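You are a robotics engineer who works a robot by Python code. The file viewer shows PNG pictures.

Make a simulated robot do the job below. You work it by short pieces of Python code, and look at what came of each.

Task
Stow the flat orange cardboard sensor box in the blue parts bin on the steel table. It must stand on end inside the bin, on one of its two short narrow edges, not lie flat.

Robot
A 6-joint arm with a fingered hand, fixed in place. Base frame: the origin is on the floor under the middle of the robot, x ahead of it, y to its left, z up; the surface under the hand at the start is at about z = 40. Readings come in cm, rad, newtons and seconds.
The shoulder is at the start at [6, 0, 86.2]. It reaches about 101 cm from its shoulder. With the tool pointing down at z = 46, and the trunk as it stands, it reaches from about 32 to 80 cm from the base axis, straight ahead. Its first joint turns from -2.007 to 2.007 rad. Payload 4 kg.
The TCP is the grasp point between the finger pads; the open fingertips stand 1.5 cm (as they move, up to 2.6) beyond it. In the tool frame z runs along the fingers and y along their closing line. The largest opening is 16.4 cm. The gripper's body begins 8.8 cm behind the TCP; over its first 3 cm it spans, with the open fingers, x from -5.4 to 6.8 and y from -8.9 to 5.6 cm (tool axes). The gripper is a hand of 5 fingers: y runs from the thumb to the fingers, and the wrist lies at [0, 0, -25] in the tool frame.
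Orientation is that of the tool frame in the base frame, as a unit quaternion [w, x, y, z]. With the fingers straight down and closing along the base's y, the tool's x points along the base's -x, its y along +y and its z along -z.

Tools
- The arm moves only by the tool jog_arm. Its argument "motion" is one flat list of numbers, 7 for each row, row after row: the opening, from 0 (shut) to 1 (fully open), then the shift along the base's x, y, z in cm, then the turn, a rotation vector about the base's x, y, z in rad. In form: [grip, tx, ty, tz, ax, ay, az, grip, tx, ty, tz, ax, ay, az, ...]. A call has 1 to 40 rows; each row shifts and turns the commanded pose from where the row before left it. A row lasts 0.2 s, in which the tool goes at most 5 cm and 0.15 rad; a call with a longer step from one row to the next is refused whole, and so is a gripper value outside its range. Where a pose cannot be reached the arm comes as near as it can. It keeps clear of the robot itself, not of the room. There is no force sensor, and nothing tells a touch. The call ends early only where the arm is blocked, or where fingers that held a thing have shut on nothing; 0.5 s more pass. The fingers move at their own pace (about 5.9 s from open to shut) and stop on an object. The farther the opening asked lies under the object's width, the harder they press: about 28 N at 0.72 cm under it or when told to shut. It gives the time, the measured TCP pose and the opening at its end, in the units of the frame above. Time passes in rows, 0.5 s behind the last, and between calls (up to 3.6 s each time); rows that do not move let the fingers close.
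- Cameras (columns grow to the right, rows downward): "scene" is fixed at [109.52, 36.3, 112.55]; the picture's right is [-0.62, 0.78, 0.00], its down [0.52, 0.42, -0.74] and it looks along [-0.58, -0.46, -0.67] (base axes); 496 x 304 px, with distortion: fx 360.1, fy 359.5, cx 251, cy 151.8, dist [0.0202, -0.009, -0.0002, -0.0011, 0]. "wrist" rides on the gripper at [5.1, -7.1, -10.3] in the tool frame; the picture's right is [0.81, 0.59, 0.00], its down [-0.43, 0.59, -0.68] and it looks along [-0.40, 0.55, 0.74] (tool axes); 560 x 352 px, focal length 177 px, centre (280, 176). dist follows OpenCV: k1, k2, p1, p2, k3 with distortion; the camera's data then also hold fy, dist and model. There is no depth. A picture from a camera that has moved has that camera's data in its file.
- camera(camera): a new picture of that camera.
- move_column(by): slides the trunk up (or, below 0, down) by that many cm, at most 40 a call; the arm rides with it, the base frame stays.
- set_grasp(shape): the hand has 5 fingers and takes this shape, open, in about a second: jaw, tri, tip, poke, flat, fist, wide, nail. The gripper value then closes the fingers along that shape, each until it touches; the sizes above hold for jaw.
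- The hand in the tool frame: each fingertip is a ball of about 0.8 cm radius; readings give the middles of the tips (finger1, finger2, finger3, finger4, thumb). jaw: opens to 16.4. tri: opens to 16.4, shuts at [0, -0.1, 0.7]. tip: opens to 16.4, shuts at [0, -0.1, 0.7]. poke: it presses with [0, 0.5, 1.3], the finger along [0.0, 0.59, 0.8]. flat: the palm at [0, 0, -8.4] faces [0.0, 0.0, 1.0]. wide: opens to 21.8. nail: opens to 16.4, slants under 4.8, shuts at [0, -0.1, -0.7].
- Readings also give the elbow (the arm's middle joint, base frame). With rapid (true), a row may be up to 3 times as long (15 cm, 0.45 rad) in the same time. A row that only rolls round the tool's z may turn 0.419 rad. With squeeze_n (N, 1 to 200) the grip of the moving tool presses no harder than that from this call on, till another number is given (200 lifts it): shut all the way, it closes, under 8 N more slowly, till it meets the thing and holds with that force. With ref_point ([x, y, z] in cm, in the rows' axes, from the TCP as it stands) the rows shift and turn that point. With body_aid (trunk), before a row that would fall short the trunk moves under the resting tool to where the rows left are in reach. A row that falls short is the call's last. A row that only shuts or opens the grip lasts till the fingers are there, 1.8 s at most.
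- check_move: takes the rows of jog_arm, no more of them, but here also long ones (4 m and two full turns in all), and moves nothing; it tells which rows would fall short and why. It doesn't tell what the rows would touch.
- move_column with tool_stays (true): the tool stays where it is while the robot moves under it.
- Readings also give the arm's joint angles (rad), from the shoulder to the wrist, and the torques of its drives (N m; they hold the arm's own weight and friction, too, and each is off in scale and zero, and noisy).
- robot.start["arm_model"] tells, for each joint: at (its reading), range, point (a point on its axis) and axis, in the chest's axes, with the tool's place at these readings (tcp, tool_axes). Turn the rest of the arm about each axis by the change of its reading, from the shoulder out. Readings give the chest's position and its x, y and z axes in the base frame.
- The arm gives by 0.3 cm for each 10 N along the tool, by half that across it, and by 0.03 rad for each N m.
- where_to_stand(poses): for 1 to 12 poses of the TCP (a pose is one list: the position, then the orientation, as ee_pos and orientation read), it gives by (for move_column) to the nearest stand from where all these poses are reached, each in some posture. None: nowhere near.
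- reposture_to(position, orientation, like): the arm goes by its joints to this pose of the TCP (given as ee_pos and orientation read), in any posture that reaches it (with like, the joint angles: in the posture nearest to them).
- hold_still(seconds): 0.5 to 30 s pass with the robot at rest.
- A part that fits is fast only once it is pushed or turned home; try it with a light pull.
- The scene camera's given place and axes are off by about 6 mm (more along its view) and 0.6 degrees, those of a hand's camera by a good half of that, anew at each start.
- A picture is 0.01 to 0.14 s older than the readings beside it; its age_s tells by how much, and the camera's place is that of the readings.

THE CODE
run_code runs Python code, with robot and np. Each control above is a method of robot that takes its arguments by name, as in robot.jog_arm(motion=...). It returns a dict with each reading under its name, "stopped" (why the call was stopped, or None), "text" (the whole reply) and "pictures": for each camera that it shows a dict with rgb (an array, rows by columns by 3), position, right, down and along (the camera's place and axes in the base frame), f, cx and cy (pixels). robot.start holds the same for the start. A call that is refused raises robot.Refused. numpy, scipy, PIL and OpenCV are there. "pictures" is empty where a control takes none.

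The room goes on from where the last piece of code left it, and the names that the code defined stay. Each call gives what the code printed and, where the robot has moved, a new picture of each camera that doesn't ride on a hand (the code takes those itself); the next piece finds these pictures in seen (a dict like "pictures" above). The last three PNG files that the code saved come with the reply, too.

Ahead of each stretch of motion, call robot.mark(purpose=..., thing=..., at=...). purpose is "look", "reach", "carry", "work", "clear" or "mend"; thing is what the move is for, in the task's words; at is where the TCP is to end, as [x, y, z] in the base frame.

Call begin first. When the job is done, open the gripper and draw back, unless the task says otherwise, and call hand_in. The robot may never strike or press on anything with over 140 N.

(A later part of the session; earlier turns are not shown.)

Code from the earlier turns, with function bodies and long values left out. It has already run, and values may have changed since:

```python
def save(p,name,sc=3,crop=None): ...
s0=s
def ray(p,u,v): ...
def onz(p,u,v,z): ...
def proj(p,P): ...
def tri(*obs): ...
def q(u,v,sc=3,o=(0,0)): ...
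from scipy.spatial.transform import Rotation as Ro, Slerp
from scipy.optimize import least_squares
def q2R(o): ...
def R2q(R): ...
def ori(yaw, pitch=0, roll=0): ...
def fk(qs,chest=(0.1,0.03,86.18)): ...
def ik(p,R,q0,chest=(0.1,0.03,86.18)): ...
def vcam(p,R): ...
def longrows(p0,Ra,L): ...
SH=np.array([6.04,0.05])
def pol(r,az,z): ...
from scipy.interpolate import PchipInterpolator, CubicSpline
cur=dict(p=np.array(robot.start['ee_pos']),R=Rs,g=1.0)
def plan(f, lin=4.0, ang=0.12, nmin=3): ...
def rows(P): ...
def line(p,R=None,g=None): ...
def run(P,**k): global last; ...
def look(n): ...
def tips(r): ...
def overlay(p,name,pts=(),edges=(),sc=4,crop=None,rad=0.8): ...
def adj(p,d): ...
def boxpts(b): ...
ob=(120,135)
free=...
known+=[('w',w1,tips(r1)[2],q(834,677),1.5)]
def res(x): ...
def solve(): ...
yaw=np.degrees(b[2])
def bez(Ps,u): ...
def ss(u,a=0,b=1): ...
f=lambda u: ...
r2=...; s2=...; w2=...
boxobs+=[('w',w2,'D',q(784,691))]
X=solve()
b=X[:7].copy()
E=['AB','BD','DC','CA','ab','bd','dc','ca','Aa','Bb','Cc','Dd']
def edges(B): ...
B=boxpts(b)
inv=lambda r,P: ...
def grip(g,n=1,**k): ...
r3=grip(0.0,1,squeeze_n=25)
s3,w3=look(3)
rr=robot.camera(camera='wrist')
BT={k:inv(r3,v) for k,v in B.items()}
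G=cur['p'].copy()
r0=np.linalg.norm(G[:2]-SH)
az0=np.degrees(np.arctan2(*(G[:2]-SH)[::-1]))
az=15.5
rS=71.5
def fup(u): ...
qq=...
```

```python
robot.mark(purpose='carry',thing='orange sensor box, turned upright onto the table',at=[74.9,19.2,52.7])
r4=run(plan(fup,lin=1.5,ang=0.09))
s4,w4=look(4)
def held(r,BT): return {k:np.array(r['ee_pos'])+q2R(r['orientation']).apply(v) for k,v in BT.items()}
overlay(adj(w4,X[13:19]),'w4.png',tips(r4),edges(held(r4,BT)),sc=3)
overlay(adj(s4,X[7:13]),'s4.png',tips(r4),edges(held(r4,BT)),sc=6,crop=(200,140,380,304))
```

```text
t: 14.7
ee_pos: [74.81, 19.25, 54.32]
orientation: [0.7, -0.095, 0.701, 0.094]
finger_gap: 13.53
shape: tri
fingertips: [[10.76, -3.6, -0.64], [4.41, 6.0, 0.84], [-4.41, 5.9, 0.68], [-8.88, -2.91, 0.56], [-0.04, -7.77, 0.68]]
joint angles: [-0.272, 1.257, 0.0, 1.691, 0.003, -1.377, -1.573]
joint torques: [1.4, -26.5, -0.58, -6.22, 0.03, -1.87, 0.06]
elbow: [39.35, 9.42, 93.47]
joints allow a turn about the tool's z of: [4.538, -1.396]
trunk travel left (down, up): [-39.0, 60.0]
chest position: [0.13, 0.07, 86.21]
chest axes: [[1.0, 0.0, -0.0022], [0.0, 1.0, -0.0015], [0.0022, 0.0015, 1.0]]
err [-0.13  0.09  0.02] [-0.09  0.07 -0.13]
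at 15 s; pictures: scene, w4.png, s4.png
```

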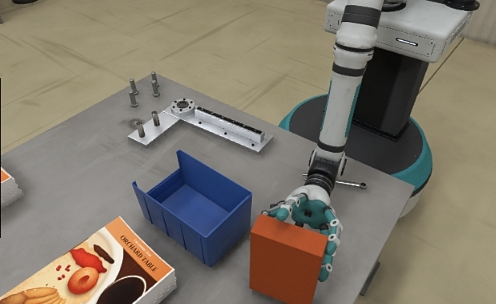

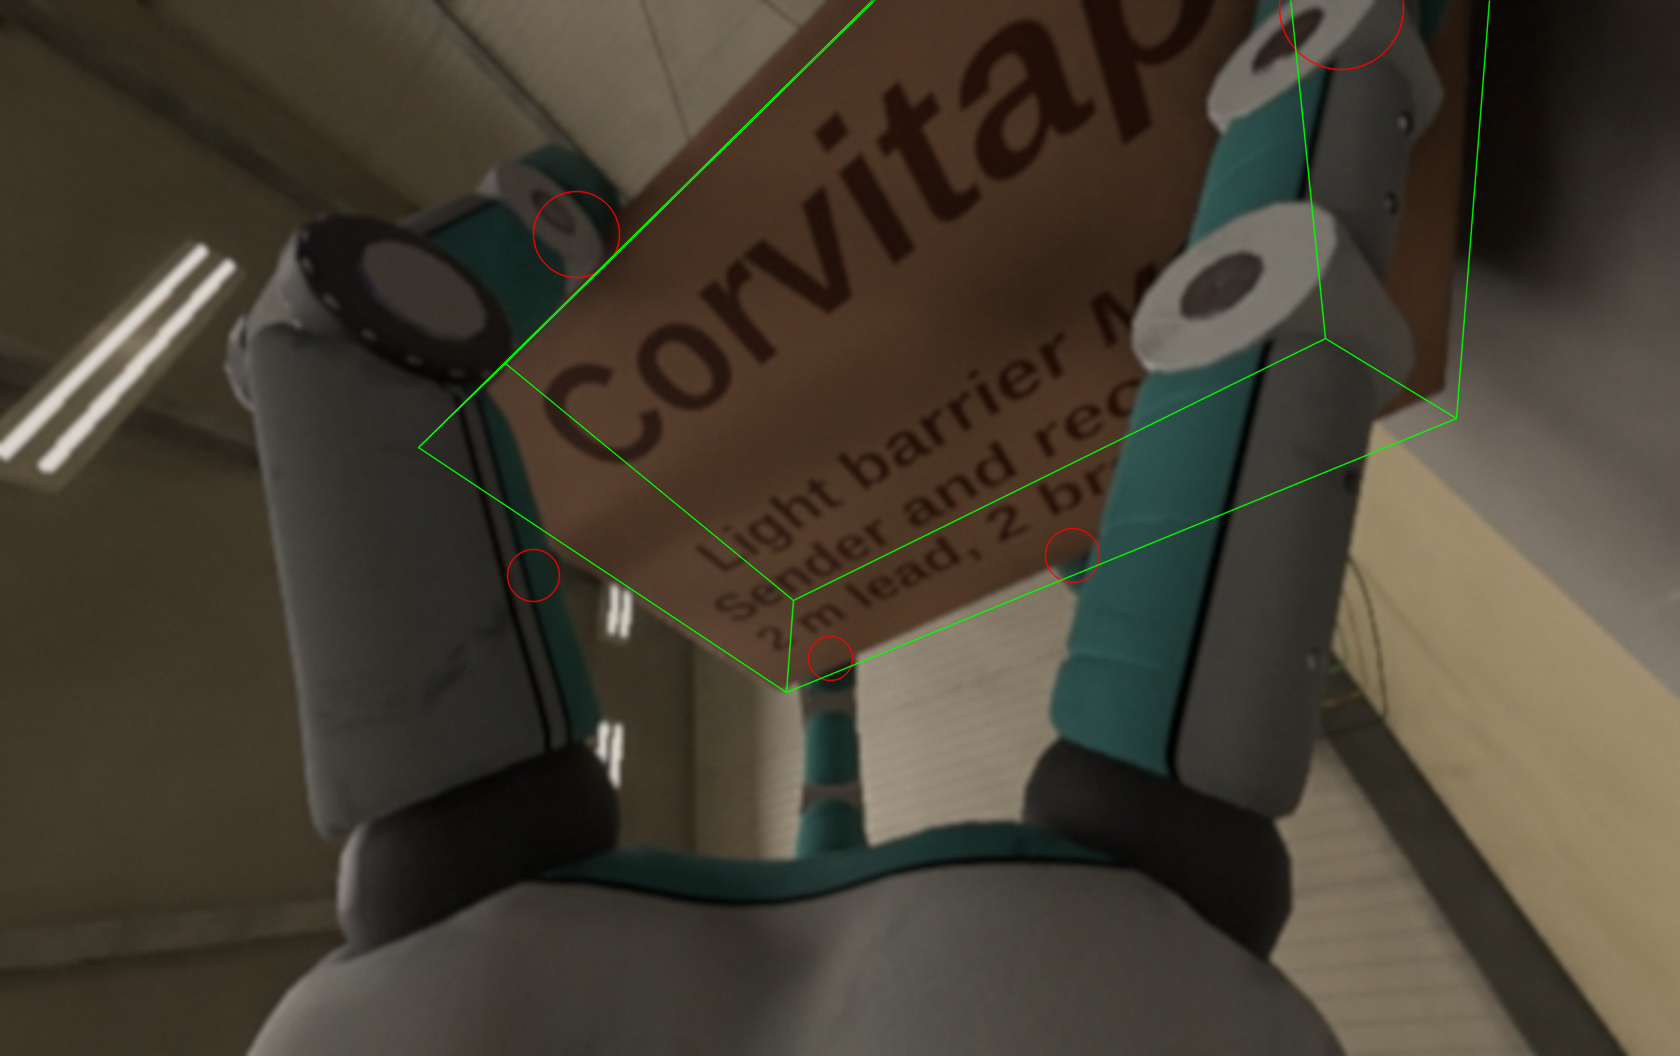

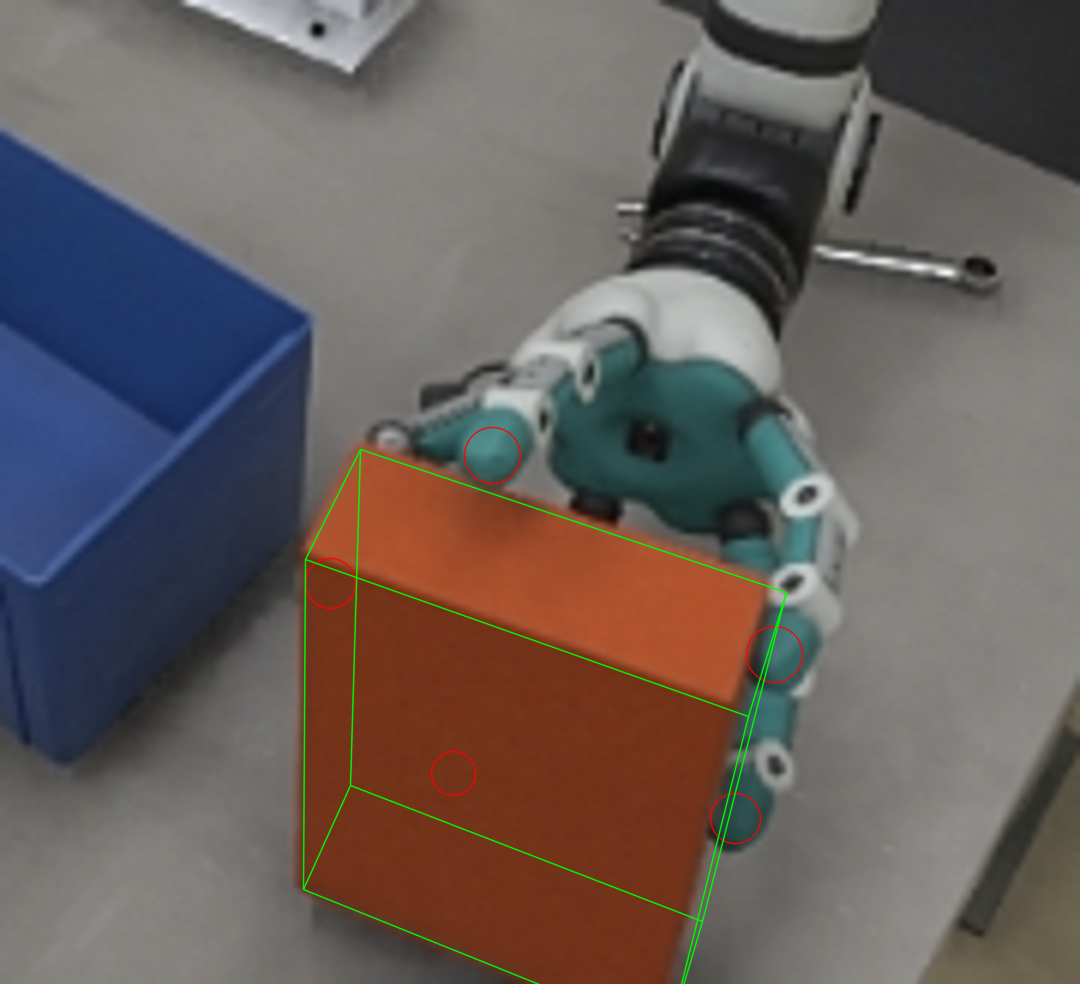

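```python
def upts(x):
    c=x[:3];R=Ro.from_euler('xyz',x[3:6],degrees=True);L,W,T=x[6:9];D={}
    for n,(i,j) in dict(A=(-1,-1),B=(-1,1),C=(1,-1),D=(1,1)).items():
        D[n]=c+R.apply([-T/2,j*W/2,i*L/2]);D[n.lower()]=c+R.apply([T/2,j*W/2,i*L/2])
    return D
SC=lambda s:adj(s,X[7:13]);WC=lambda w:adj(w,X[13:19])
def fitup(obs,x0,dims=(19.0,12.8,4.25),sd=.15):
    def f(x):
        D=upts(x);r=[]
        for p,n,uv,sg in obs:
            if len(n)==1: r+=list((proj(p,D[n])[0]-uv)/sg)
            else:
                o,d=ray(p,*uv);nn=np.cross(D[n[0]]-o,D[n[1]]-o);r.append(p['f']*(nn@d)/np.linalg.norm(nn)/sg)
        return np.r_[r,(x[6:9]-dims)/sd]
    S=least_squares(f,np.r_[x0,dims]);print(S.x,S.fun.round(1));return S.x
o4=(200,140)
obs=[(SC(s4),n,q(*uv,6,o4),.6) for n,uv in dict(C=(361,441),c=(303,552),d=(734,706),D=(770,580),a=(297,887)).items()]
obs+=[(WC(w4),n,q(*uv),1.5) for n,uv in [('D',(781,691)),('B',(1444,388)),('AC',(828,0)),('AC',(628,203)),('BD',(1050,566)),('CD',(600,574)),('AB',(1462,150))]]
x4=fitup(obs,[77,19,51,0,0,15]);print(upts(x4))
```

```text
[77.15 18.75 51.14 -0.62 -1.76 15.55 18.93 12.62  4.27] [-1.   0.2 -0.4 -0.9 -0.2 -0.4  0.2  1.  -1.8  0.2 -0.3 -0.   0.6  0.7  0.6  1.2  0.6 -0.2 -0.4 -0.4 -1.2  0.1]
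{'A': array([77.1 , 12.07, 41.68]), 'a': array([81.21, 13.22, 41.81]), 'B': array([73.72, 24.23, 41.54]), 'b': array([77.83, 25.38, 41.67]), 'C': array([76.48, 12.11, 60.6 ]), 'c': array([80.59, 13.26, 60.74]), 'D': array([73.1 , 24.28, 60.47]), 'd': array([77.21, 25.42, 60.6 ])}
at 15 s; pictures: none, as the robot has not moved
```

```python
Rz=Ro.from_euler('z',az,degrees=True)
Rn=Rz*Ro.from_euler('xy',[0.55,1.7],degrees=True)*Rz.inv()*cur['R']
P=plan(line(cur['p']+[0,0,-1.85],Rn),lin=0.6)
print(robot.check_move(motion=rows(P))['text'])
r5=run(P);s5,w5=look(5)
BT4={k:inv(r4,v) for k,v in upts(x4).items()}
overlay(WC(w5),'w5.png',tips(r5),edges(held(r5,BT4)),sc=3)
overlay(SC(s5),'s5.png',tips(r5),edges(held(r5,BT4)),sc=6,crop=(200,140,380,304))
print(held(r5,BT4))
```

```text
every row is in reach
fingertips at the last pose, as now bent (base frame): [[74.9, 15.6, 41.7], [73.9, 25.2, 48.2], [74.1, 25.1, 57.0], [76.4, 16.6, 61.4], [77.6, 11.9, 52.4]]
t: 16.4
ee_pos: [74.81, 19.18, 52.49]
orientation: [0.688, -0.094, 0.713, 0.094]
finger_gap: 13.99
shape: tri
fingertips: [[10.12, -3.27, -0.03], [5.01, 5.84, 0.7], [-4.94, 5.75, 0.69], [-8.88, -2.91, 0.56], [0.03, -7.89, 0.59]]
joint angles: [-0.274, 1.283, 0.0, 1.669, 0.007, -1.347, -1.566]
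joint torques: [1.03, -25.87, -0.64, -5.07, 0.26, -1.38, 0.08]
elbow: [39.36, 9.24, 92.35]
joints allow a turn about the tool's z of: [4.538, -1.396]
trunk travel left (down, up): [-39.0, 60.0]
chest position: [0.1, 0.07, 86.22]
chest axes: [[1.0, 0.0, -0.0019], [0.0, 1.0, -0.0015], [0.0019, 0.0015, 1.0]]
err [-0.13  0.02  0.04] [-0.35  0.22 -0.2 ]
{'A': array([76.66, 11.96, 39.8 ]), 'a': array([80.77, 13.1 , 39.79]), 'B': array([73.29, 24.13, 39.74]), 'b': array([77.41, 25.26, 39.73]), 'C': array([76.68, 12.06, 58.74]), 'c': array([80.8 , 13.2 , 58.73]), 'D': array([73.32, 24.23, 58.68]), 'd': array([77.43, 25.37, 58.66])}
at 16 s; pictures: scene, w5.png, s5.png
```

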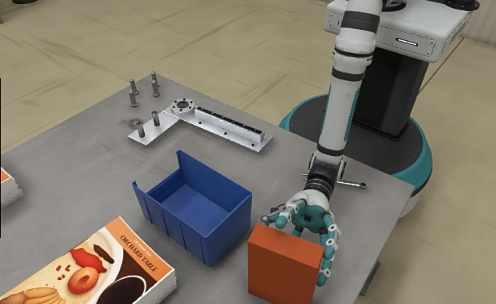

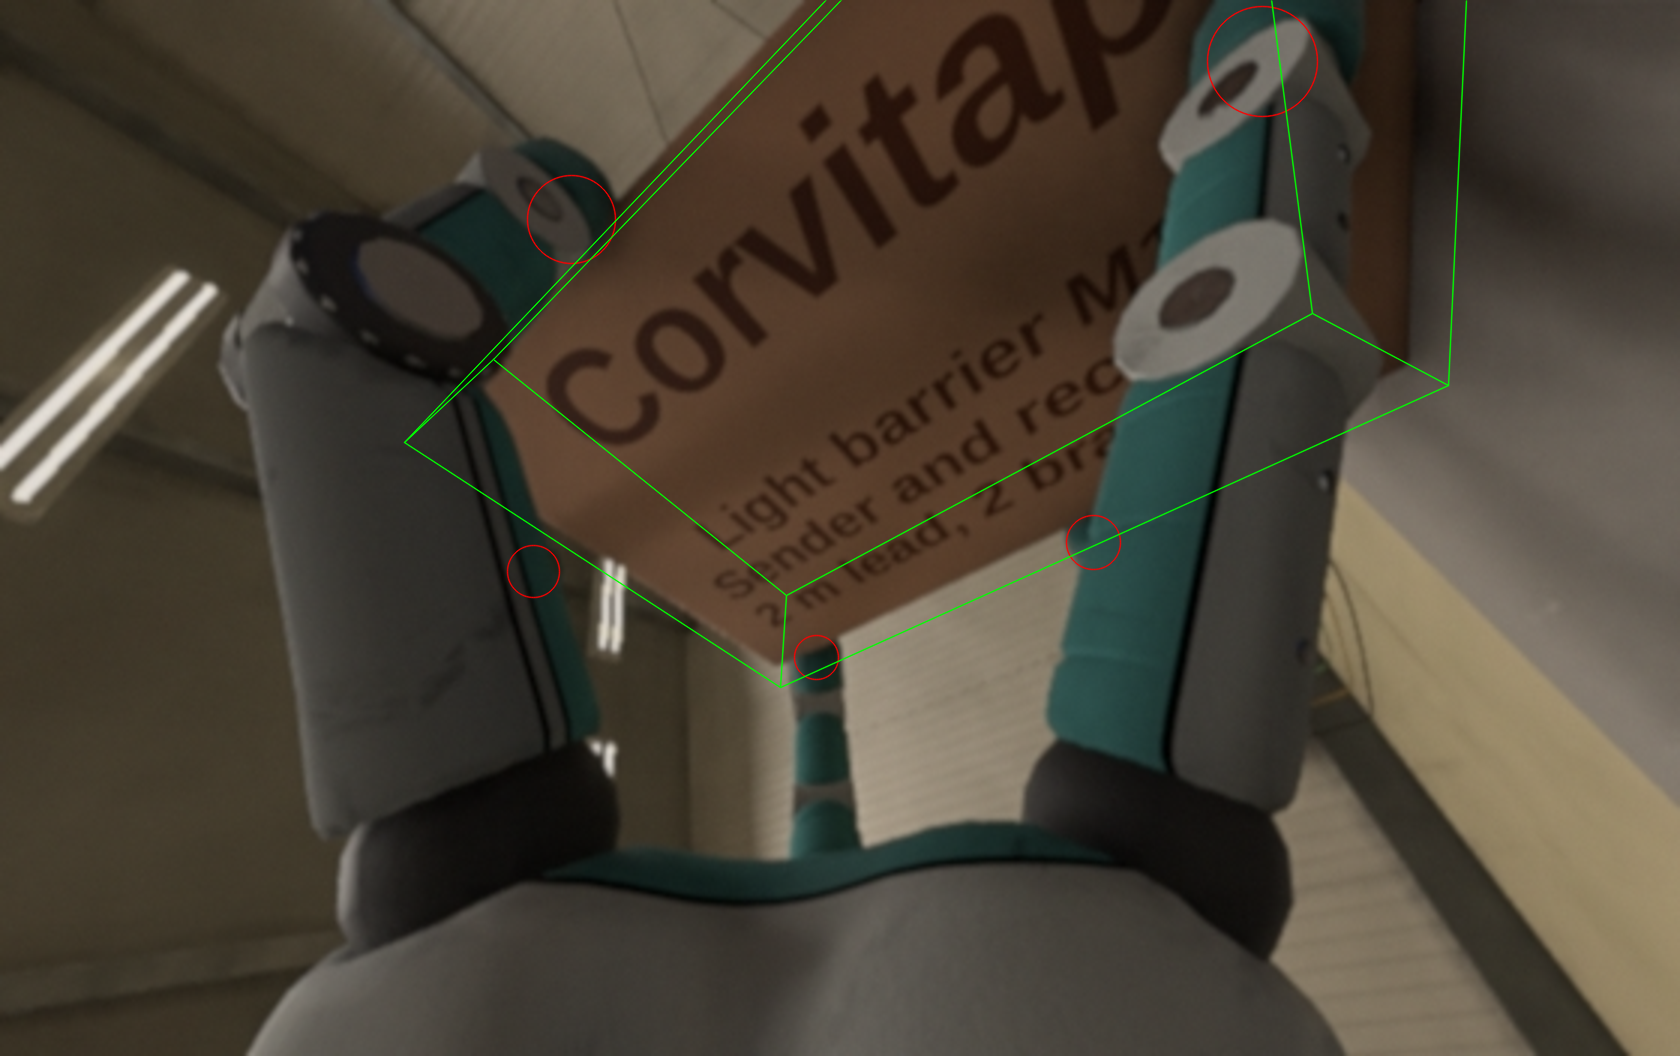

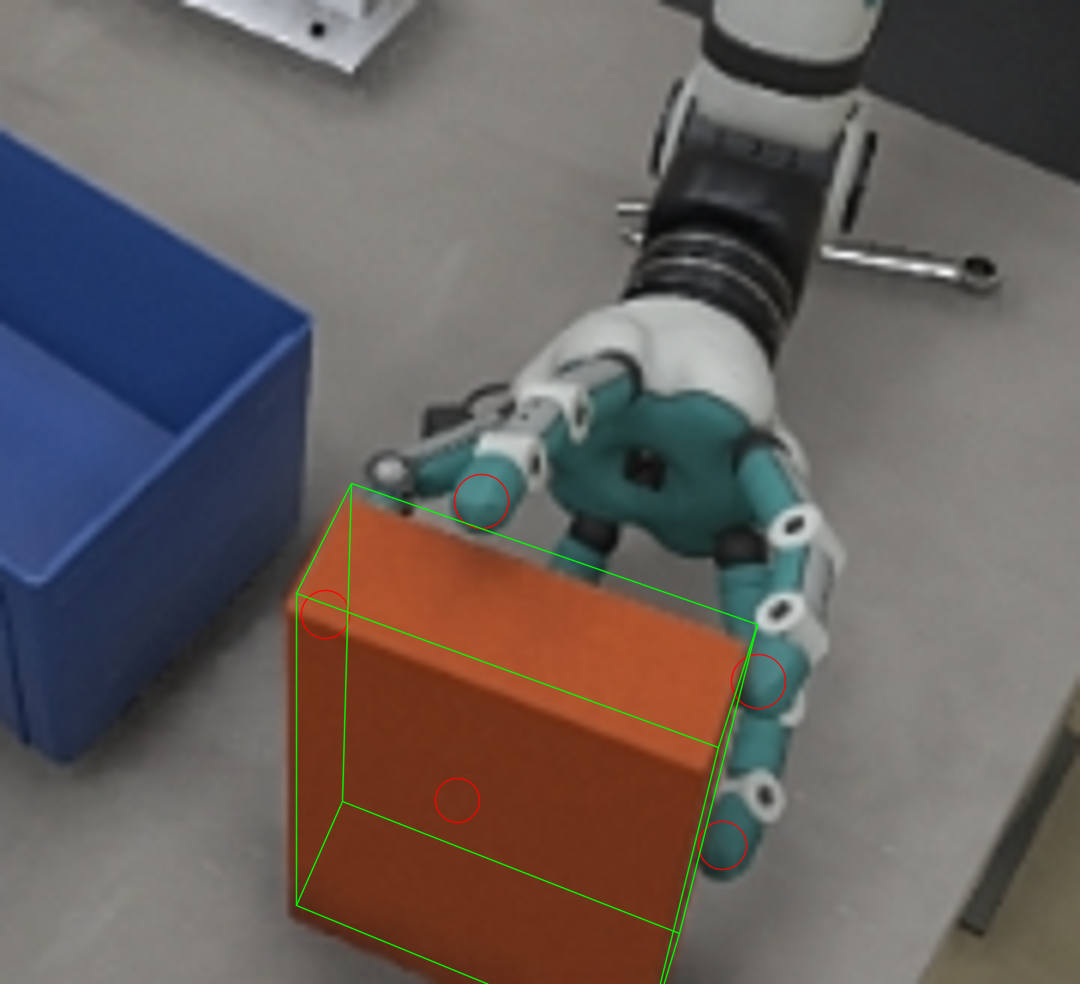

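```python
obs=[(SC(s5),n,q(*uv,6,o4),.6) for n,uv in dict(C=(345,492),c=(286,605),d=(705,775),D=(746,643),a=(289,915)).items()]
obs+=[(WC(w5),n,q(*uv),1.5) for n,uv in [('D',(778,667)),('B',(1408,364)),('AC',(806,0)),('AC',(620,198)),('BD',(1062,528)),('CD',(545,520)),('AB',(1414,150))]]
x5=fitup(obs,[77,19,49,0,0,15],dims=(18.95,12.65,4.27));print(upts(x5))
```

```text
[77.78 18.7  49.38 -0.64  0.24 13.98 18.93 12.6   4.33] [-0.4  0.2 -0.8 -0.2 -0.4 -1.   0.5  0.6 -1.8 -0.4 -0.1 -0.1  0.4  0.3  0.9  1.2  0.5  0.4 -0.2 -0.1 -0.4  0.4]
{'A': array([77.19, 11.96, 40.  ]), 'a': array([81.39, 13.  , 39.98]), 'B': array([74.14, 24.18, 39.86]), 'b': array([78.34, 25.22, 39.84]), 'C': array([77.21, 12.18, 58.93]), 'c': array([81.41, 13.23, 58.91]), 'D': array([74.17, 24.4 , 58.79]), 'd': array([78.37, 25.45, 58.77])}
at 16 s; pictures: none, as the robot has not moved
```

```python
xs=x5.copy();xs[3:5]=0
def boxdist(P,x):
    l=Ro.from_euler('xyz',x[3:6],degrees=True).inv().apply(P-x[:3]);return np.linalg.norm(np.maximum(np.abs(l)-np.array([x[8],x[7],x[6]])/2,0),axis=1)
T0=np.array(r2['fingertips'])
HP=np.array([ (1-t)*np.r_[tp[:2]/np.linalg.norm(tp[:2])*4.2,-8]+t*tp for tp in T0 for t in np.linspace(0,1,8)])
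azb=np.degrees(np.arctan2(*(xs[:2]-SH)[::-1]));rb=np.linalg.norm(xs[:2]-SH);print(azb,rb)
pS=cur['p'].copy();RS=cur['R'];dR=(RS*ori(az,88.3).inv()).as_rotvec()
PIT=3.0
def fsw(u):
    r,z=bez([[rS,pS[2]],[rS-7,pS[2]+1.5],[rS-6,66],[rb-0.1,63.5]],u)
    a=az+(azb-az)*ss(u,.2,.9)
    pit=88.3+(PIT-88.3)*ss(u,0.03,1.0)
    return np.array(pol(r,a,z)),Ro.from_rotvec(dR*(1-ss(u,0,.25)))*ori(a,pit,(-90+xs[5]-azb)*ss(u,.55,1)),1.0-0.4*ss(u,.55,.9)
qq=np.array(r5['joint angles'])
P=plan(fsw,lin=2.0,ang=0.135)
for p,R,g in P:
    qq,c=ik(p,R,qq);W=p+R.apply(HP);print(p,qq,round(g,2),c,'clear',(boxdist(W,xs).min()-.8).round(1),'minz',(W[:,2].min()-.8).round(1))
print(robot.check_move(motion=rows(P+[(np.array(pol(rb+.3,azb,56.3)),P[-1][1],.6)]))['text'])
```

```text
14.57474451329972 74.1227169313455
[74.33 18.99 52.62] [-0.27  1.28  0.    1.68 -0.   -1.36 -1.56] 1.0 0.0 clear 0.8 minz 40.5
[73.19 18.67 53.16] [-0.27  1.25  0.    1.74 -0.   -1.37 -1.56] 1.0 0.0 clear 1.3 minz 41.1
[71.8  18.29 54.44] [-0.27  1.13 -0.    1.86 -0.   -1.27 -1.57] 1.0 0.0 clear 2.4 minz 42.6
[71.05 18.03 55.73] [-0.27  1.01 -0.    1.94 -0.   -1.09 -1.57] 1.0 0.0 clear 2.9 minz 44.4
[70.69 17.84 56.89] [-0.27  0.9  -0.    1.98 -0.   -0.9  -1.57] 1.0 0.0 clear 3.1 minz 46.2
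[70.56 17.69 57.98] [-0.27  0.81  0.    1.99 -0.   -0.68 -1.57] 1.0 0.0 clear 3.4 minz 48.1
[70.59 17.57 59.02] [-0.26  0.74 -0.    1.96 -0.   -0.45 -1.57] 1.0 0.0 clear 3.6 minz 50.1
[70.78 17.49 60.02] [-0.26  0.7  -0.    1.9  -0.   -0.22 -1.57] 1.0 0.0 clear 3.8 minz 52.2
[71.1  17.44 60.91] [-0.26  0.68 -0.    1.82  0.07  0.01 -1.61] 0.99 0.0 clear 4.1 minz 54.2
[71.42 17.43 61.53] [-0.26  0.69 -0.    1.74  0.    0.17 -1.45] 0.95 0.0 clear 4.4 minz 55.6
[71.73 17.44 61.98] [-0.26  0.7   0.    1.68  0.    0.29 -1.34] 0.91 0.0 clear 4.8 minz 56.7
[72.03 17.46 62.35] [-0.26  0.72 -0.    1.61  0.    0.4  -1.22] 0.86 0.0 clear 5.0 minz 57.7
[72.34 17.49 62.65] [-0.26  0.74  0.    1.55  0.    0.49 -1.1 ] 0.82 0.0 clear 5.2 minz 58.7
[72.67 17.53 62.92] [-0.26  0.76  0.    1.49  0.    0.57 -0.97] 0.78 0.0 clear 4.7 minz 59.5
[73.   17.58 63.15] [-0.26  0.79 -0.    1.43  0.    0.65 -0.85] 0.74 0.0 clear 4.3 minz 60.1
[73.36 17.64 63.35] [-0.26  0.81  0.    1.37  0.    0.72 -0.72] 0.7 0.0 clear 4.2 minz 60.3
[73.76 17.71 63.52] [-0.25  0.84 -0.    1.3   0.    0.79 -0.6 ] 0.67 0.0 clear 4.3 minz 60.6
[74.19 17.8  63.66] [-0.25  0.88 -0.    1.23  0.    0.86 -0.47] 0.64 0.0 clear 4.3 minz 60.9
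[74.69 17.91 63.77] [-0.25  0.92  0.    1.16  0.    0.93 -0.34] 0.61 0.0 clear 4.3 minz 61.2
[75.28 18.05 63.83] [-0.25  0.96 -0.    1.08  0.    1.   -0.22] 0.6 0.0 clear 4.3 minz 61.5
[76.1  18.27 63.82] [-0.25  1.02 -0.    0.97  0.    1.08 -0.09] 0.6 0.0 clear 4.8 minz 61.7
[77.07 18.52 63.66] [-0.25  1.08 -0.    0.86  0.    1.15 -0.  ] 0.6 0.0 clear 5.5 minz 61.7
[77.68 18.68 63.5 ] [-0.25  1.11  0.    0.8   0.    1.18  0.01] 0.6 0.0 clear 5.8 minz 61.6
every row is in reach
fingertips at the last pose, as now bent (base frame): [[72.4, 27.9, 56.3], [82.4, 25.2, 56.0], [84.8, 15.5, 56.0], [77.4, 9.5, 55.7], [70.4, 17.0, 55.4]]
at 16 s; pictures: scene
```

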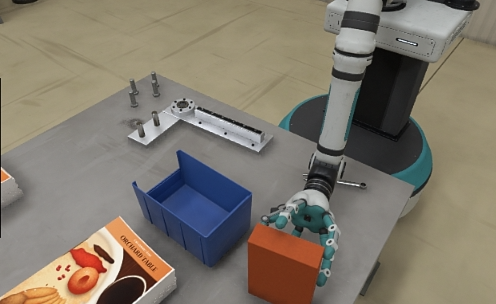

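```python
robot.mark(purpose='clear',thing='orange sensor box, standing on the table',at=cur['p'].round(1).tolist())
r6=grip(1.0)
if r6['finger_gap']>15.8:
    robot.mark(purpose='reach',thing='top end of the standing orange sensor box',at=np.round(pol(rb+.3,azb,56.3),1).tolist())
    r7=run(P)
s7,w7=look(7)
overlay(WC(w7),'w7.png',tips(last),edges(upts(xs)),sc=3)
overlay(SC(s7),'s7.png',tips(last),edges(upts(xs)),sc=6,crop=(200,140,380,304))
```

```text
t: 18.0
ee_pos: [74.81, 19.16, 52.49]
orientation: [0.689, -0.093, 0.712, 0.095]
finger_gap: 16.37
shape: tri
fingertips: [[11.16, -3.54, -1.11], [5.32, 7.16, 0.74], [-5.26, 7.31, 0.72], [-11.05, -3.56, -0.85], [0.1, -8.95, 0.73]]
joint angles: [-0.272, 1.285, 0.0, 1.667, 0.003, -1.351, -1.564]
joint torques: [1.04, -24.84, -0.63, -5.05, 0.16, -1.35, 0.05]
elbow: [39.61, 9.32, 92.55]
joints allow a turn about the tool's z of: [4.538, -1.396]
trunk travel left (down, up): [-39.0, 60.0]
chest position: [0.11, 0.07, 86.22]
chest axes: [[1.0, 0.0, -0.002], [0.0, 1.0, -0.0015], [0.002, 0.0015, 1.0]]
err [-0.13  0.    0.04] [-0.17  0.08 -0.2 ]
t: 23.1
ee_pos: [77.58, 18.61, 63.49]
orientation: [0.015, 0.616, 0.787, 0.02]
finger_gap: 9.71
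shape: tri
fingertips: [[11.2, -3.73, -1.21], [3.29, 4.42, 0.58], [-3.24, 4.6, 0.7], [-11.19, -3.55, -0.98], [0.0, -5.72, 0.55]]
joint angles: [-0.255, 1.096, 0.0, 0.826, 0.002, 1.169, 0.014]
joint torques: [1.19, -29.49, -0.31, -11.09, 0.15, -0.09, 0.09]
elbow: [38.06, 8.19, 98.61]
joints allow a turn about the tool's z of: [2.967, -2.967]
trunk travel left (down, up): [-39.0, 60.0]
chest position: [0.15, 0.07, 86.22]
chest axes: [[1.0, 0.0, -0.0024], [0.0, 1.0, -0.0015], [0.0024, 0.0015, 1.0]]
err [-0.1  -0.07 -0.01] [-0.01  0.14 -0.09]
at 23 s; pictures: scene, w7.png, s7.png
```

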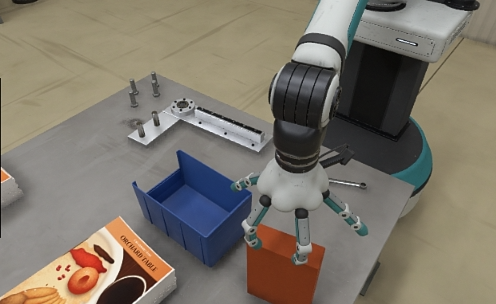

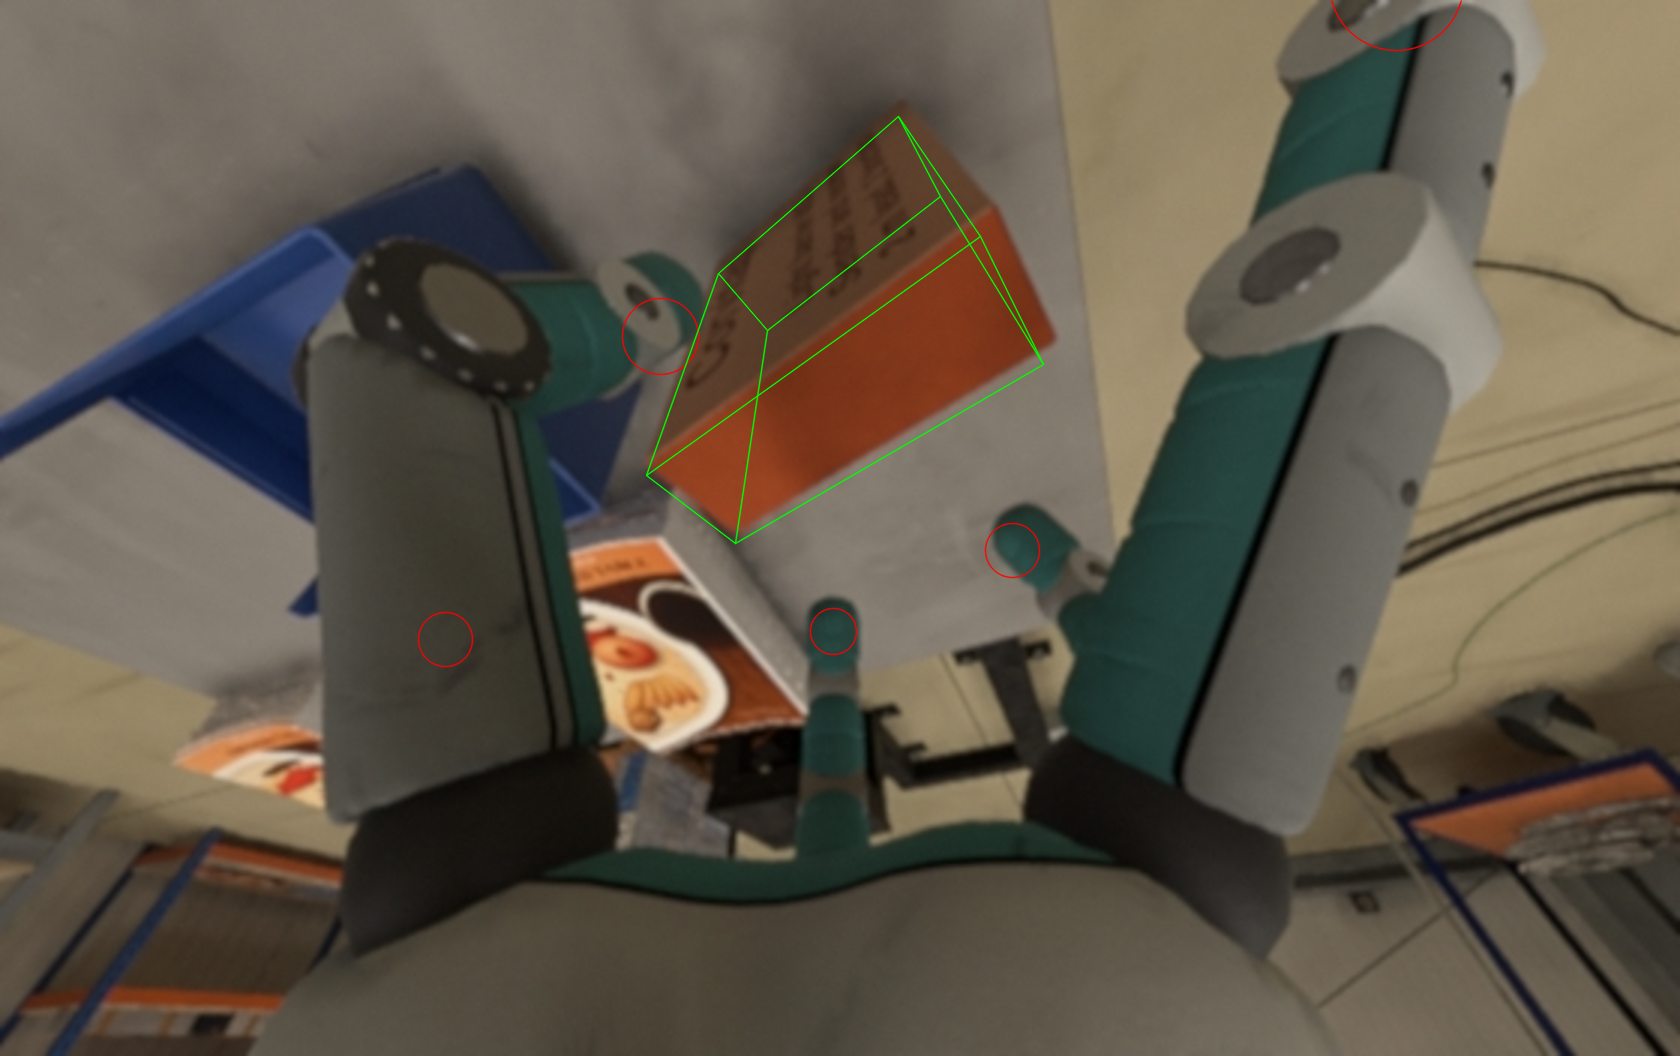

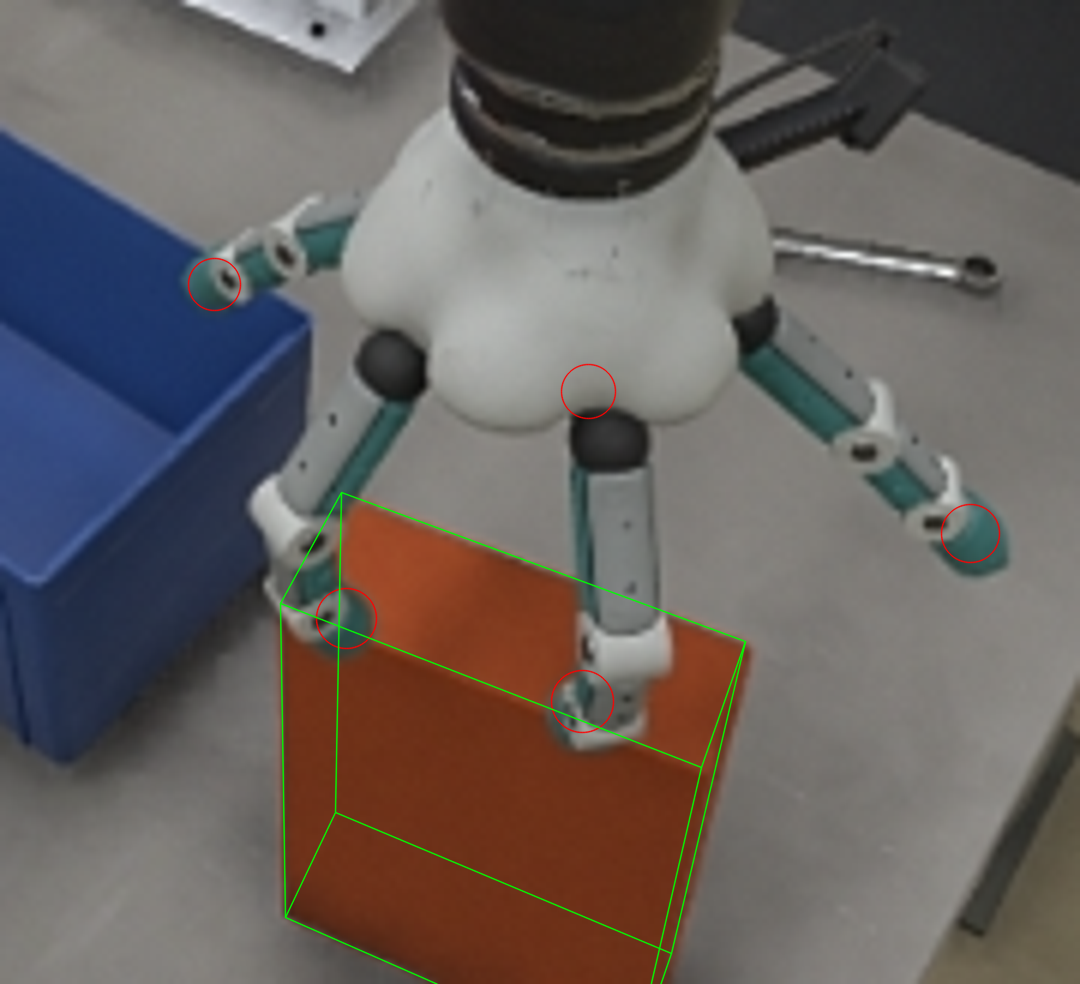

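```python
upobs=[('w',w7,n,q(*uv)) for n,uv in dict(D=(996,207),d=(1058,339),c=(739,533),C=(647,463),B=(903,101)).items()]
upobs+=[('s',s7,n,q(*uv,6,o4)) for n,uv in dict(D=(751,647),d=(709,778),a=(289,914),C=(347,497)).items()]
free[5].append(('w',w7,q(318,227)));free[6].append(('w',w7,q(663,538)));free[7].append(('w',w7,q(602,513)))
known+=[('w',w7,tips(r7)[2],q(833,623),2.0),('w',w7,tips(r7)[1],q(1022,535),2.0)]
known+=[('s',s7,tips(r7)[i],q(*uv,6,o4),1.2) for i,uv in [(0,(974,541)),(3,(211,283)),(2,(342,626)),(1,(579,712))]]
def ux(x): return np.r_[x[-3],x[-2],x[6]+x[3]/2,0,0,x[-1],x[3],x[4],x[5]]
def res2(x):
    d=dict(s=x[7:13],w=x[13:19]);D=upts(ux(x))
    return np.r_[res(x[:-3]),np.concatenate([(proj(adj(p,d[k]),D[n])[0]-uv)/(0.6 if k=='s' else 1.0) for k,p,n,uv in upobs])]
S=least_squares(res2,np.r_[X,77.8,18.7,14],loss='soft_l1');X2=S.x;xs=ux(X2);X=X2[:-3]
print(X[:7],'\n',X[7:10],np.degrees(X[10:13]),X[13:16],np.degrees(X[16:19]),'\n',X[19:].reshape(-1,3)[5:],'\n',xs,'\n',S.fun.round(1))
print({k:inv(r7,v) for k,v in upts(xs).items()})
sc0=SC(s0)
print('rim',[onz(sc0,*q(*uv,8,ob),52.0) for uv in [(1056,460),(688,822),(478,118),(98,385)]])
print('floor',[onz(sc0,*q(*uv,8,ob),40.2) for uv in [(523,390),(335,548),(872,622)]])
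print('foot',[onz(sc0,*q(*uv,8,ob),X[6]) for uv in [(725,1060),(1040,745),(200,660)]])
```

```text
[72.37 16.28  0.49 18.87 12.77  4.37 39.95] 
 [ 0.2  -0.42  0.35] [-0.4  -0.02 -0.14] [0.2  0.06 0.08] [-0.21  0.29  0.02] 
 [[ 67.71   3.74  52.36]
 [ 89.37   1.27  47.23]
 [ 82.44   3.64  52.32]
 [ 67.83 -19.65  52.29]] 
 [77.62 18.96 49.38  0.    0.   14.09 18.87 12.77  4.37] 
 [ 0.5  0.1 -1.6  0.2  0.6  0.2  0.1  0.8 -0.8  0.4 -0.  -0.6 -0.6 -1.6 -0.4 -0.8  0.1 -0.1 -0.2 -0.5  0.6  1.1  0.4 -0.7  0.7 -0.   0.  -0.  -0.
 -0.   0.3 -0.  -0.2 -0.   0.1  0.  -0.  -0.   0.  -0.  -0.  -0.  -0.7  0.2  0.5  0.1  1.1  1.3  0.1 -0.6  1.2  1.8 -0.1  0.4  0.1  0.3 -0.1  0.1
 -0.5 -0.  -0.3 -0.  -0.4  1.   0.  -0.7 -1.  -0.1  0.9 -0.  -0.3  0.2 -0.5  0.  -0.4  0.2  0.4  0.3  0.1 -0.1  0.2 -0.2  0.3 -0.2  0.6 -0.4  0.2
 -0.1 -0.2 -1.8  0.2  0.2 -1.   1.1 -1.1 -0.4  0.1  0.5  0.1 -0.6 -0.1 -0.9  0.5 -1.   0.5 -1.  -0.1 -0.3  0.8  0.2  0.3 -0.7  1.   0.1 -0.1 -0.1
  0.   0.1  1.6 -0.3  0.1  0.2 -0.3  0.5 -0.2  1.  -0.   0.4 -1.1 -0.4  0.7 -0.5 -0.6]
{'A': array([-6.09, -3.21, 23.41]), 'a': array([-6.07,  1.16, 23.62]), 'B': array([ 6.69, -3.25, 23.42]), 'b': array([ 6.7 ,  1.11, 23.63]), 'C': array([-6.07, -2.27,  4.56]), 'c': array([-6.05,  2.1 ,  4.77]), 'D': array([ 6.71, -2.31,  4.57]), 'd': array([6.72, 2.06, 4.78])}
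rim [array([67.35,  3.24, 52.  ]), array([82.28,  3.5 , 52.  ]), array([ 67.54, -19.76,  52.  ]), array([ 82.1 , -19.79,  52.  ])]
floor [array([ 68.07, -19.26,  40.2 ]), array([ 76.63, -18.95,  40.2 ]), array([68.13, -3.48, 40.2 ])]
foot [array([81.93,  3.2 , 39.95]), array([68.33,  3.45, 39.95]), array([ 82.1 , -18.99,  39.95])]
at 23 s; pictures: none, as the robot has not moved
```

```python
nb=np.array([np.cos(np.radians(14.1)),np.sin(np.radians(14.1)),0])
G2=np.array([77.65,18.9,56.2])+0.3*nb
fl=line(G2,ori(14.1,1.0,-90))
f=lambda u:(*fl(u)[:2],0.6-0.13*ss(u,.4,1))
P=plan(f,lin=2.0)
chk=robot.check_move(motion=rows(P))['text'];print(chk)
if chk.startswith('every'):
    robot.mark(purpose='reach',thing='top end of the standing orange sensor box',at=G2.round(1).tolist())
    r8=run(P+[(P[-1][0],P[-1][1],0.0)],squeeze_n=20)
    s8,w8=look(8)
    overlay(WC(w8),'w8.png',tips(last),edges(upts(xs)),sc=3)
    overlay(SC(s8),'s8.png',tips(last),edges(upts(xs)),sc=6,crop=(200,140,380,304))
```

```text
every row is in reach
fingertips at the last pose, as now bent (base frame): [[71.5, 29.1, 57.3], [81.4, 23.3, 55.7], [83.1, 16.9, 55.6], [77.1, 7.3, 57.2], [72.3, 17.7, 55.6]]
t: 27.4
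ee_pos: [77.86, 19.1, 56.27]
orientation: [0.007, 0.617, 0.787, 0.006]
finger_gap: 4.71
shape: tri
fingertips: [[9.02, -2.9, 0.63], [1.63, 2.55, 0.61], [-1.69, 2.56, 0.65], [-9.26, -3.0, 0.45], [0.0, -2.95, 0.64]]
joint angles: [-0.26, 1.258, 0.0, 0.705, -0.002, 1.157, 0.019]
joint torques: [1.13, -32.71, -0.52, -11.39, 0.1, -0.15, 0.13]
elbow: [39.65, 8.81, 93.49]
joints allow a turn about the tool's z of: [2.967, -2.967]
trunk travel left (down, up): [-39.0, 60.0]
chest position: [0.3, 0.27, 86.14]
chest axes: [[1.0, 0.0, -0.0027], [0.0, 1.0, -0.0017], [0.0027, 0.0017, 1.0]]
err [-0.08  0.13  0.07] [-0.19 -0.08 -0.29]
at 27 s; pictures: scene, w8.png, s8.png
```

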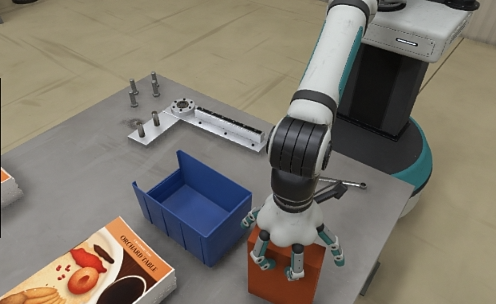

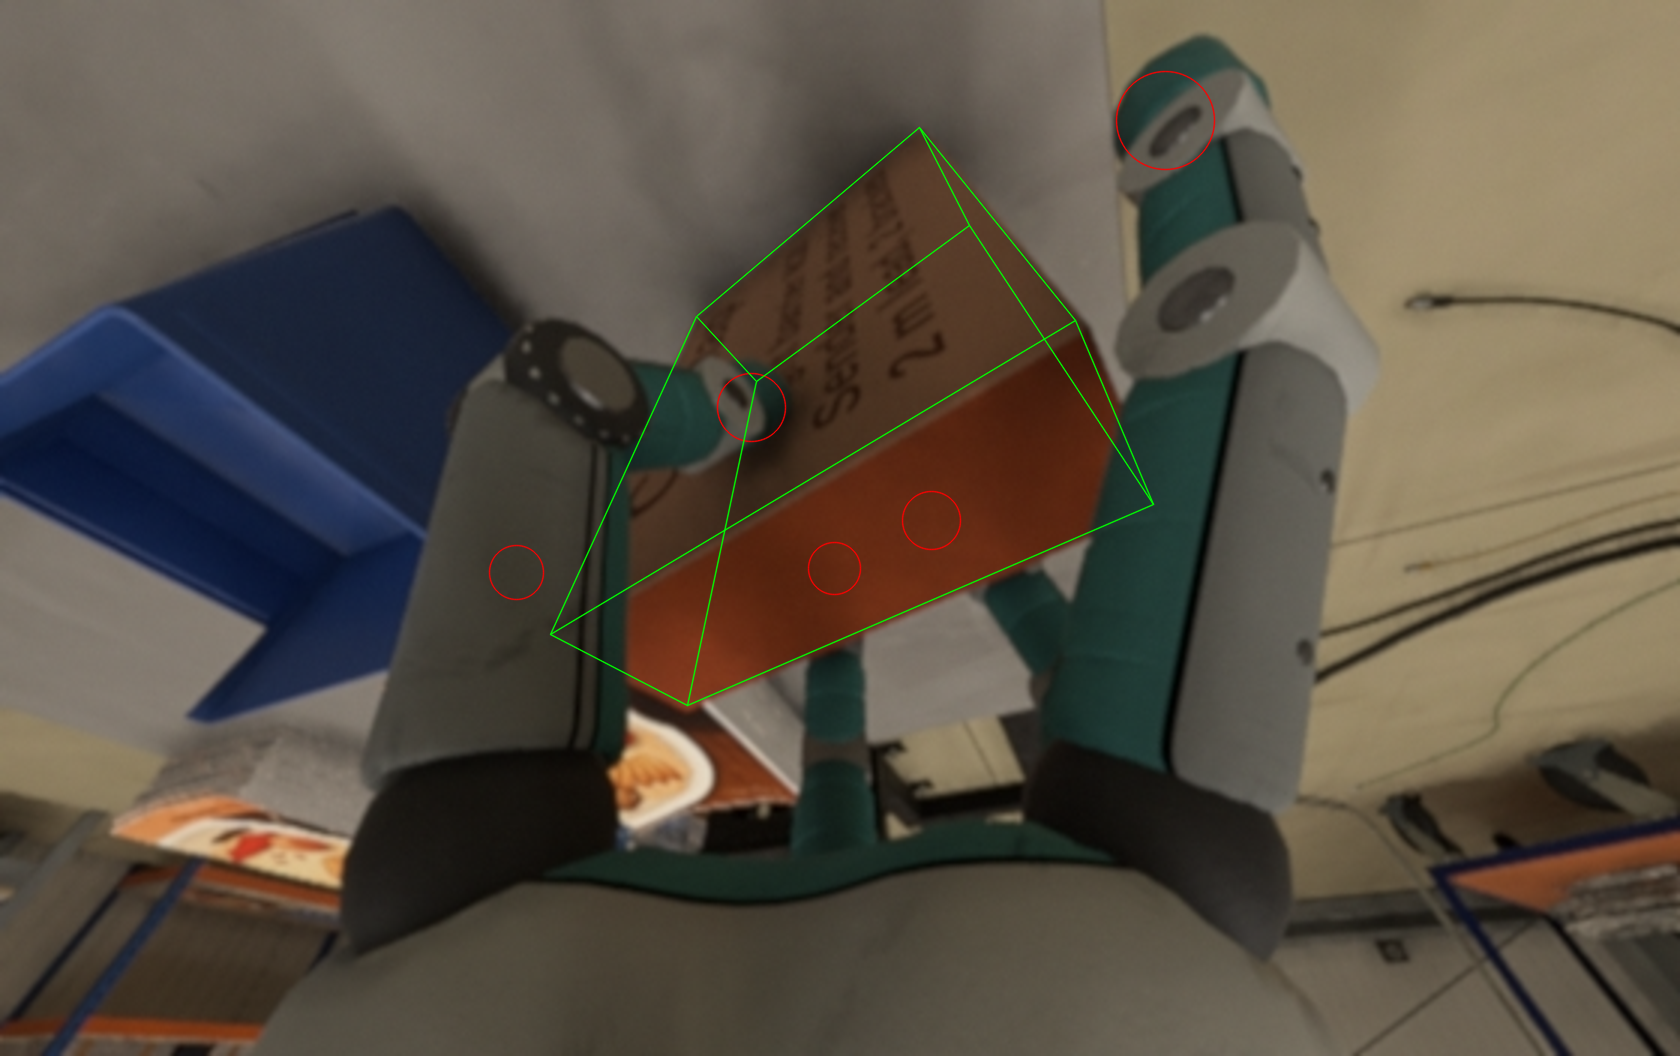

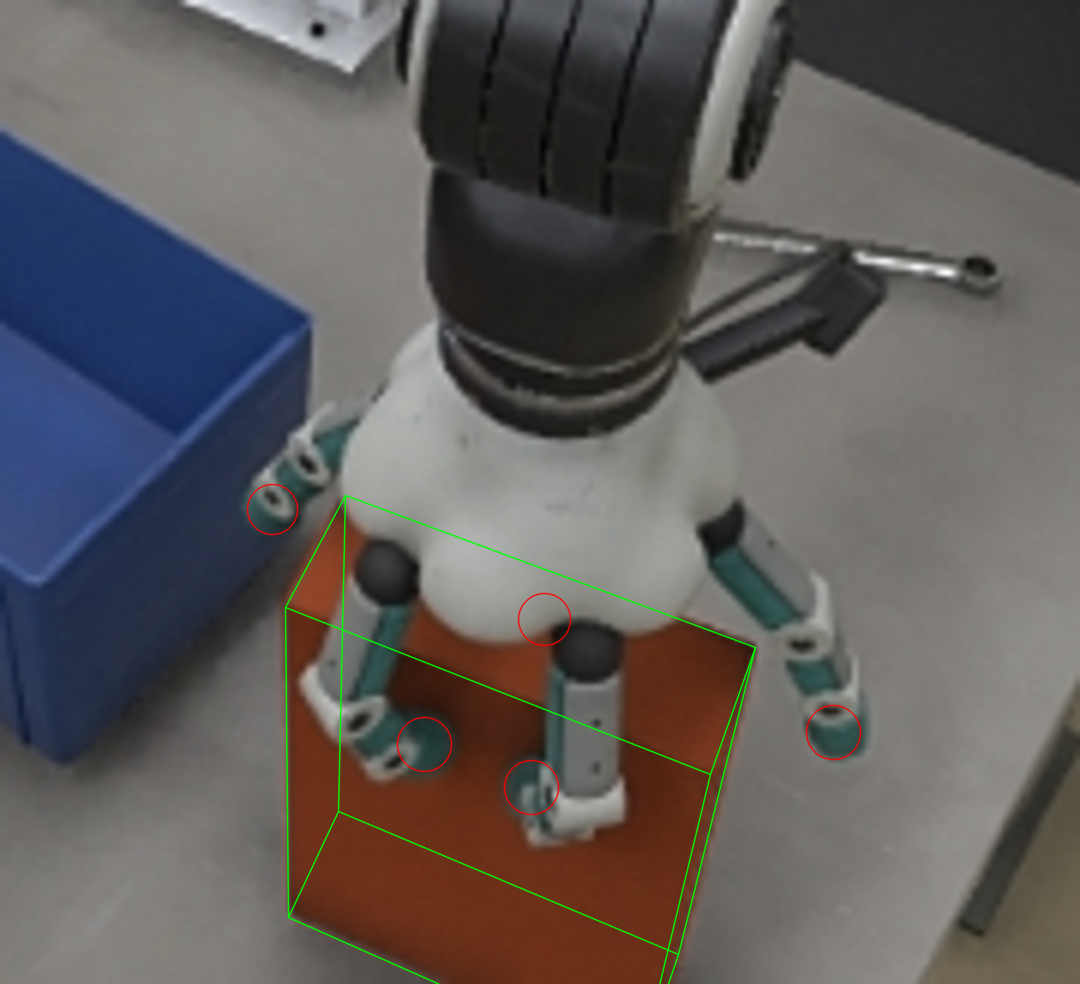

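```python
BT8={k:inv(r8,v) for k,v in upts(xs).items()}
p0=cur['p'].copy()
WP=np.array([p0,p0+[-0.1,0,3],[76.2,17.6,66.5],[75.2,12.5,71.4],[75.2,3,72.2],[75.3,-5.5,71.6],[75.3,-8.5,67.5],[75.3,-8.7,61]])
tt=np.r_[0,np.cumsum(np.linalg.norm(np.diff(WP,axis=0),axis=1))];sp=PchipInterpolator(tt/tt[-1],WP)
f=lambda u:(sp(u),ori(14.1*(1-ss(u,.12,.75)),1.0,-90),0.0)
P=plan(f,lin=2.6);qq=np.array(r8['joint angles']);ok=True
for p,R,g in P:
    qq,c=ik(p,R,qq);W=np.array([p+R.apply(BT8[k]) for k in 'AaBb'])
    over=W[:,1].min()<5.5 and W[:,1].max()>0.2
    if over and W[:,2].min()<54.3: ok=False
    print(p,qq,W[:,1].min().round(1),W[:,1].max().round(1),W[:,2].min().round(1),over)
chk=robot.check_move(motion=rows(P))['text'];print(chk,ok)
if ok and chk.startswith('every'):
    robot.mark(purpose='carry',thing='orange sensor box into the blue parts bin',at=[75.3,-8.7,56.5])
    r9=run(P);s9,w9=look(9)
    o9=(120,120)
    overlay(WC(w9),'w9.png',tips(last),edges(held(r9,BT8)),sc=3)
    overlay(SC(s9),'s9.png',tips(last),edges(held(r9,BT8)),sc=7,crop=(120,120,270,280))
```

```text
[77.93 18.97 57.04] [-0.26  1.27 -0.    0.68  0.    1.18  0.01] 12.2 25.6 40.7 False
[77.87 18.97 58.72] [-0.26  1.24  0.    0.69  0.    1.2   0.01] 12.2 25.6 42.4 False
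[77.57 18.85 61.22] [-0.26  1.18  0.    0.73  0.    1.21  0.01] 12.0 25.5 44.9 False
[76.97 18.43 63.63] [-0.25  1.12 -0.    0.79  0.    1.22  0.01] 11.6 25.1 47.3 False
[76.32 17.78 65.98] [-0.25  1.05  0.    0.85  0.    1.22  0.01] 11.0 24.4 49.6 False
[75.84 16.67 68.18] [-0.23  1.    0.    0.89  0.    1.23  0.02] 9.9 23.3 51.8 False
[75.45 15.   70.02] [-0.21  0.95 -0.    0.94  0.    1.24  0.02] 8.2 21.6 53.7 False
[75.21 12.86 71.31] [-0.18  0.91  0.    0.97  0.    1.25  0.02] 6.1 19.5 55.0 False
[75.2  10.38 71.73] [-0.15  0.89  0.    0.99  0.    1.24  0.02] 3.7 16.9 55.4 True
[75.2   7.87 71.99] [-0.11  0.87 -0.    1.01  0.    1.24  0.01] 1.2 14.4 55.6 True
[75.2   5.35 72.15] [-0.08  0.86 -0.    1.03  0.    1.23  0.01] -1.2 11.9 55.8 True
[75.2   2.83 72.2 ] [-0.04  0.86  0.    1.04  0.    1.23 -0.  ] -3.7 9.3 55.9 True
[75.22  0.31 72.15] [-0.    0.86 -0.    1.04  0.    1.23 -0.02] -6.2 6.7 55.8 True
[75.26 -2.21 72.  ] [ 0.03  0.86  0.    1.04  0.    1.23 -0.04] -8.6 4.2 55.7 True
[75.3  -4.71 71.73] [ 0.07  0.87 -0.    1.03  0.    1.23 -0.07] -11.1 1.7 55.4 True
[75.3  -6.91 70.65] [ 0.1   0.89  0.    1.03  0.    1.21 -0.1 ] -13.3 -0.5 54.3 False
[75.3  -8.25 68.53] [ 0.12  0.91  0.    1.03  0.    1.18 -0.12] -14.7 -1.9 52.2 False
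[75.3  -8.59 66.04] [ 0.13  0.94 -0.    1.04  0.    1.14 -0.13] -15.0 -2.2 49.7 False
[75.3  -8.67 63.52] [ 0.13  0.98  0.    1.05  0.    1.1  -0.13] -15.1 -2.3 47.2 False
[75.3  -8.7  61.84] [ 0.13  1.   -0.    1.05  0.    1.07 -0.13] -15.1 -2.3 45.5 False
[75.3 -8.7 61. ] [ 0.13  1.01 -0.    1.05  0.    1.06 -0.13] -15.1 -2.3 44.7 False
every row is in reach
fingertips at the last pose, as now bent (base frame): [[72.3, 0.4, 60.5], [77.7, -7.0, 60.5], [77.7, -10.3, 60.5], [72.2, -17.8, 60.6], [72.2, -8.6, 60.4]] True
t: 32.9
ee_pos: [75.21, -8.57, 61.05]
orientation: [0.006, 0.707, 0.707, 0.006]
finger_gap: 4.65
shape: tri
fingertips: [[8.93, -2.87, 0.52], [1.62, 2.28, 0.6], [-1.8, 2.34, 0.57], [-8.94, -2.85, 0.45], [-0.02, -3.11, 0.59]]
joint angles: [0.126, 0.997, 0.0, 1.07, 0.003, 1.054, -0.127]
joint torques: [0.78, -29.52, -0.56, -11.64, 0.16, 0.0, 0.11]
elbow: [37.23, -3.93, 102.21]
joints allow a turn about the tool's z of: [3.142, -2.793]
trunk travel left (down, up): [-39.0, 60.0]
chest position: [0.19, -0.04, 86.26]
chest axes: [[1.0, 0.0, -0.0026], [0.0, 1.0, -0.0005], [0.0026, 0.0005, 1.0]]
err [-0.09  0.13  0.05] [ 0.    0.03 -0.  ]
at 33 s; pictures: scene, w9.png, s9.png
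```

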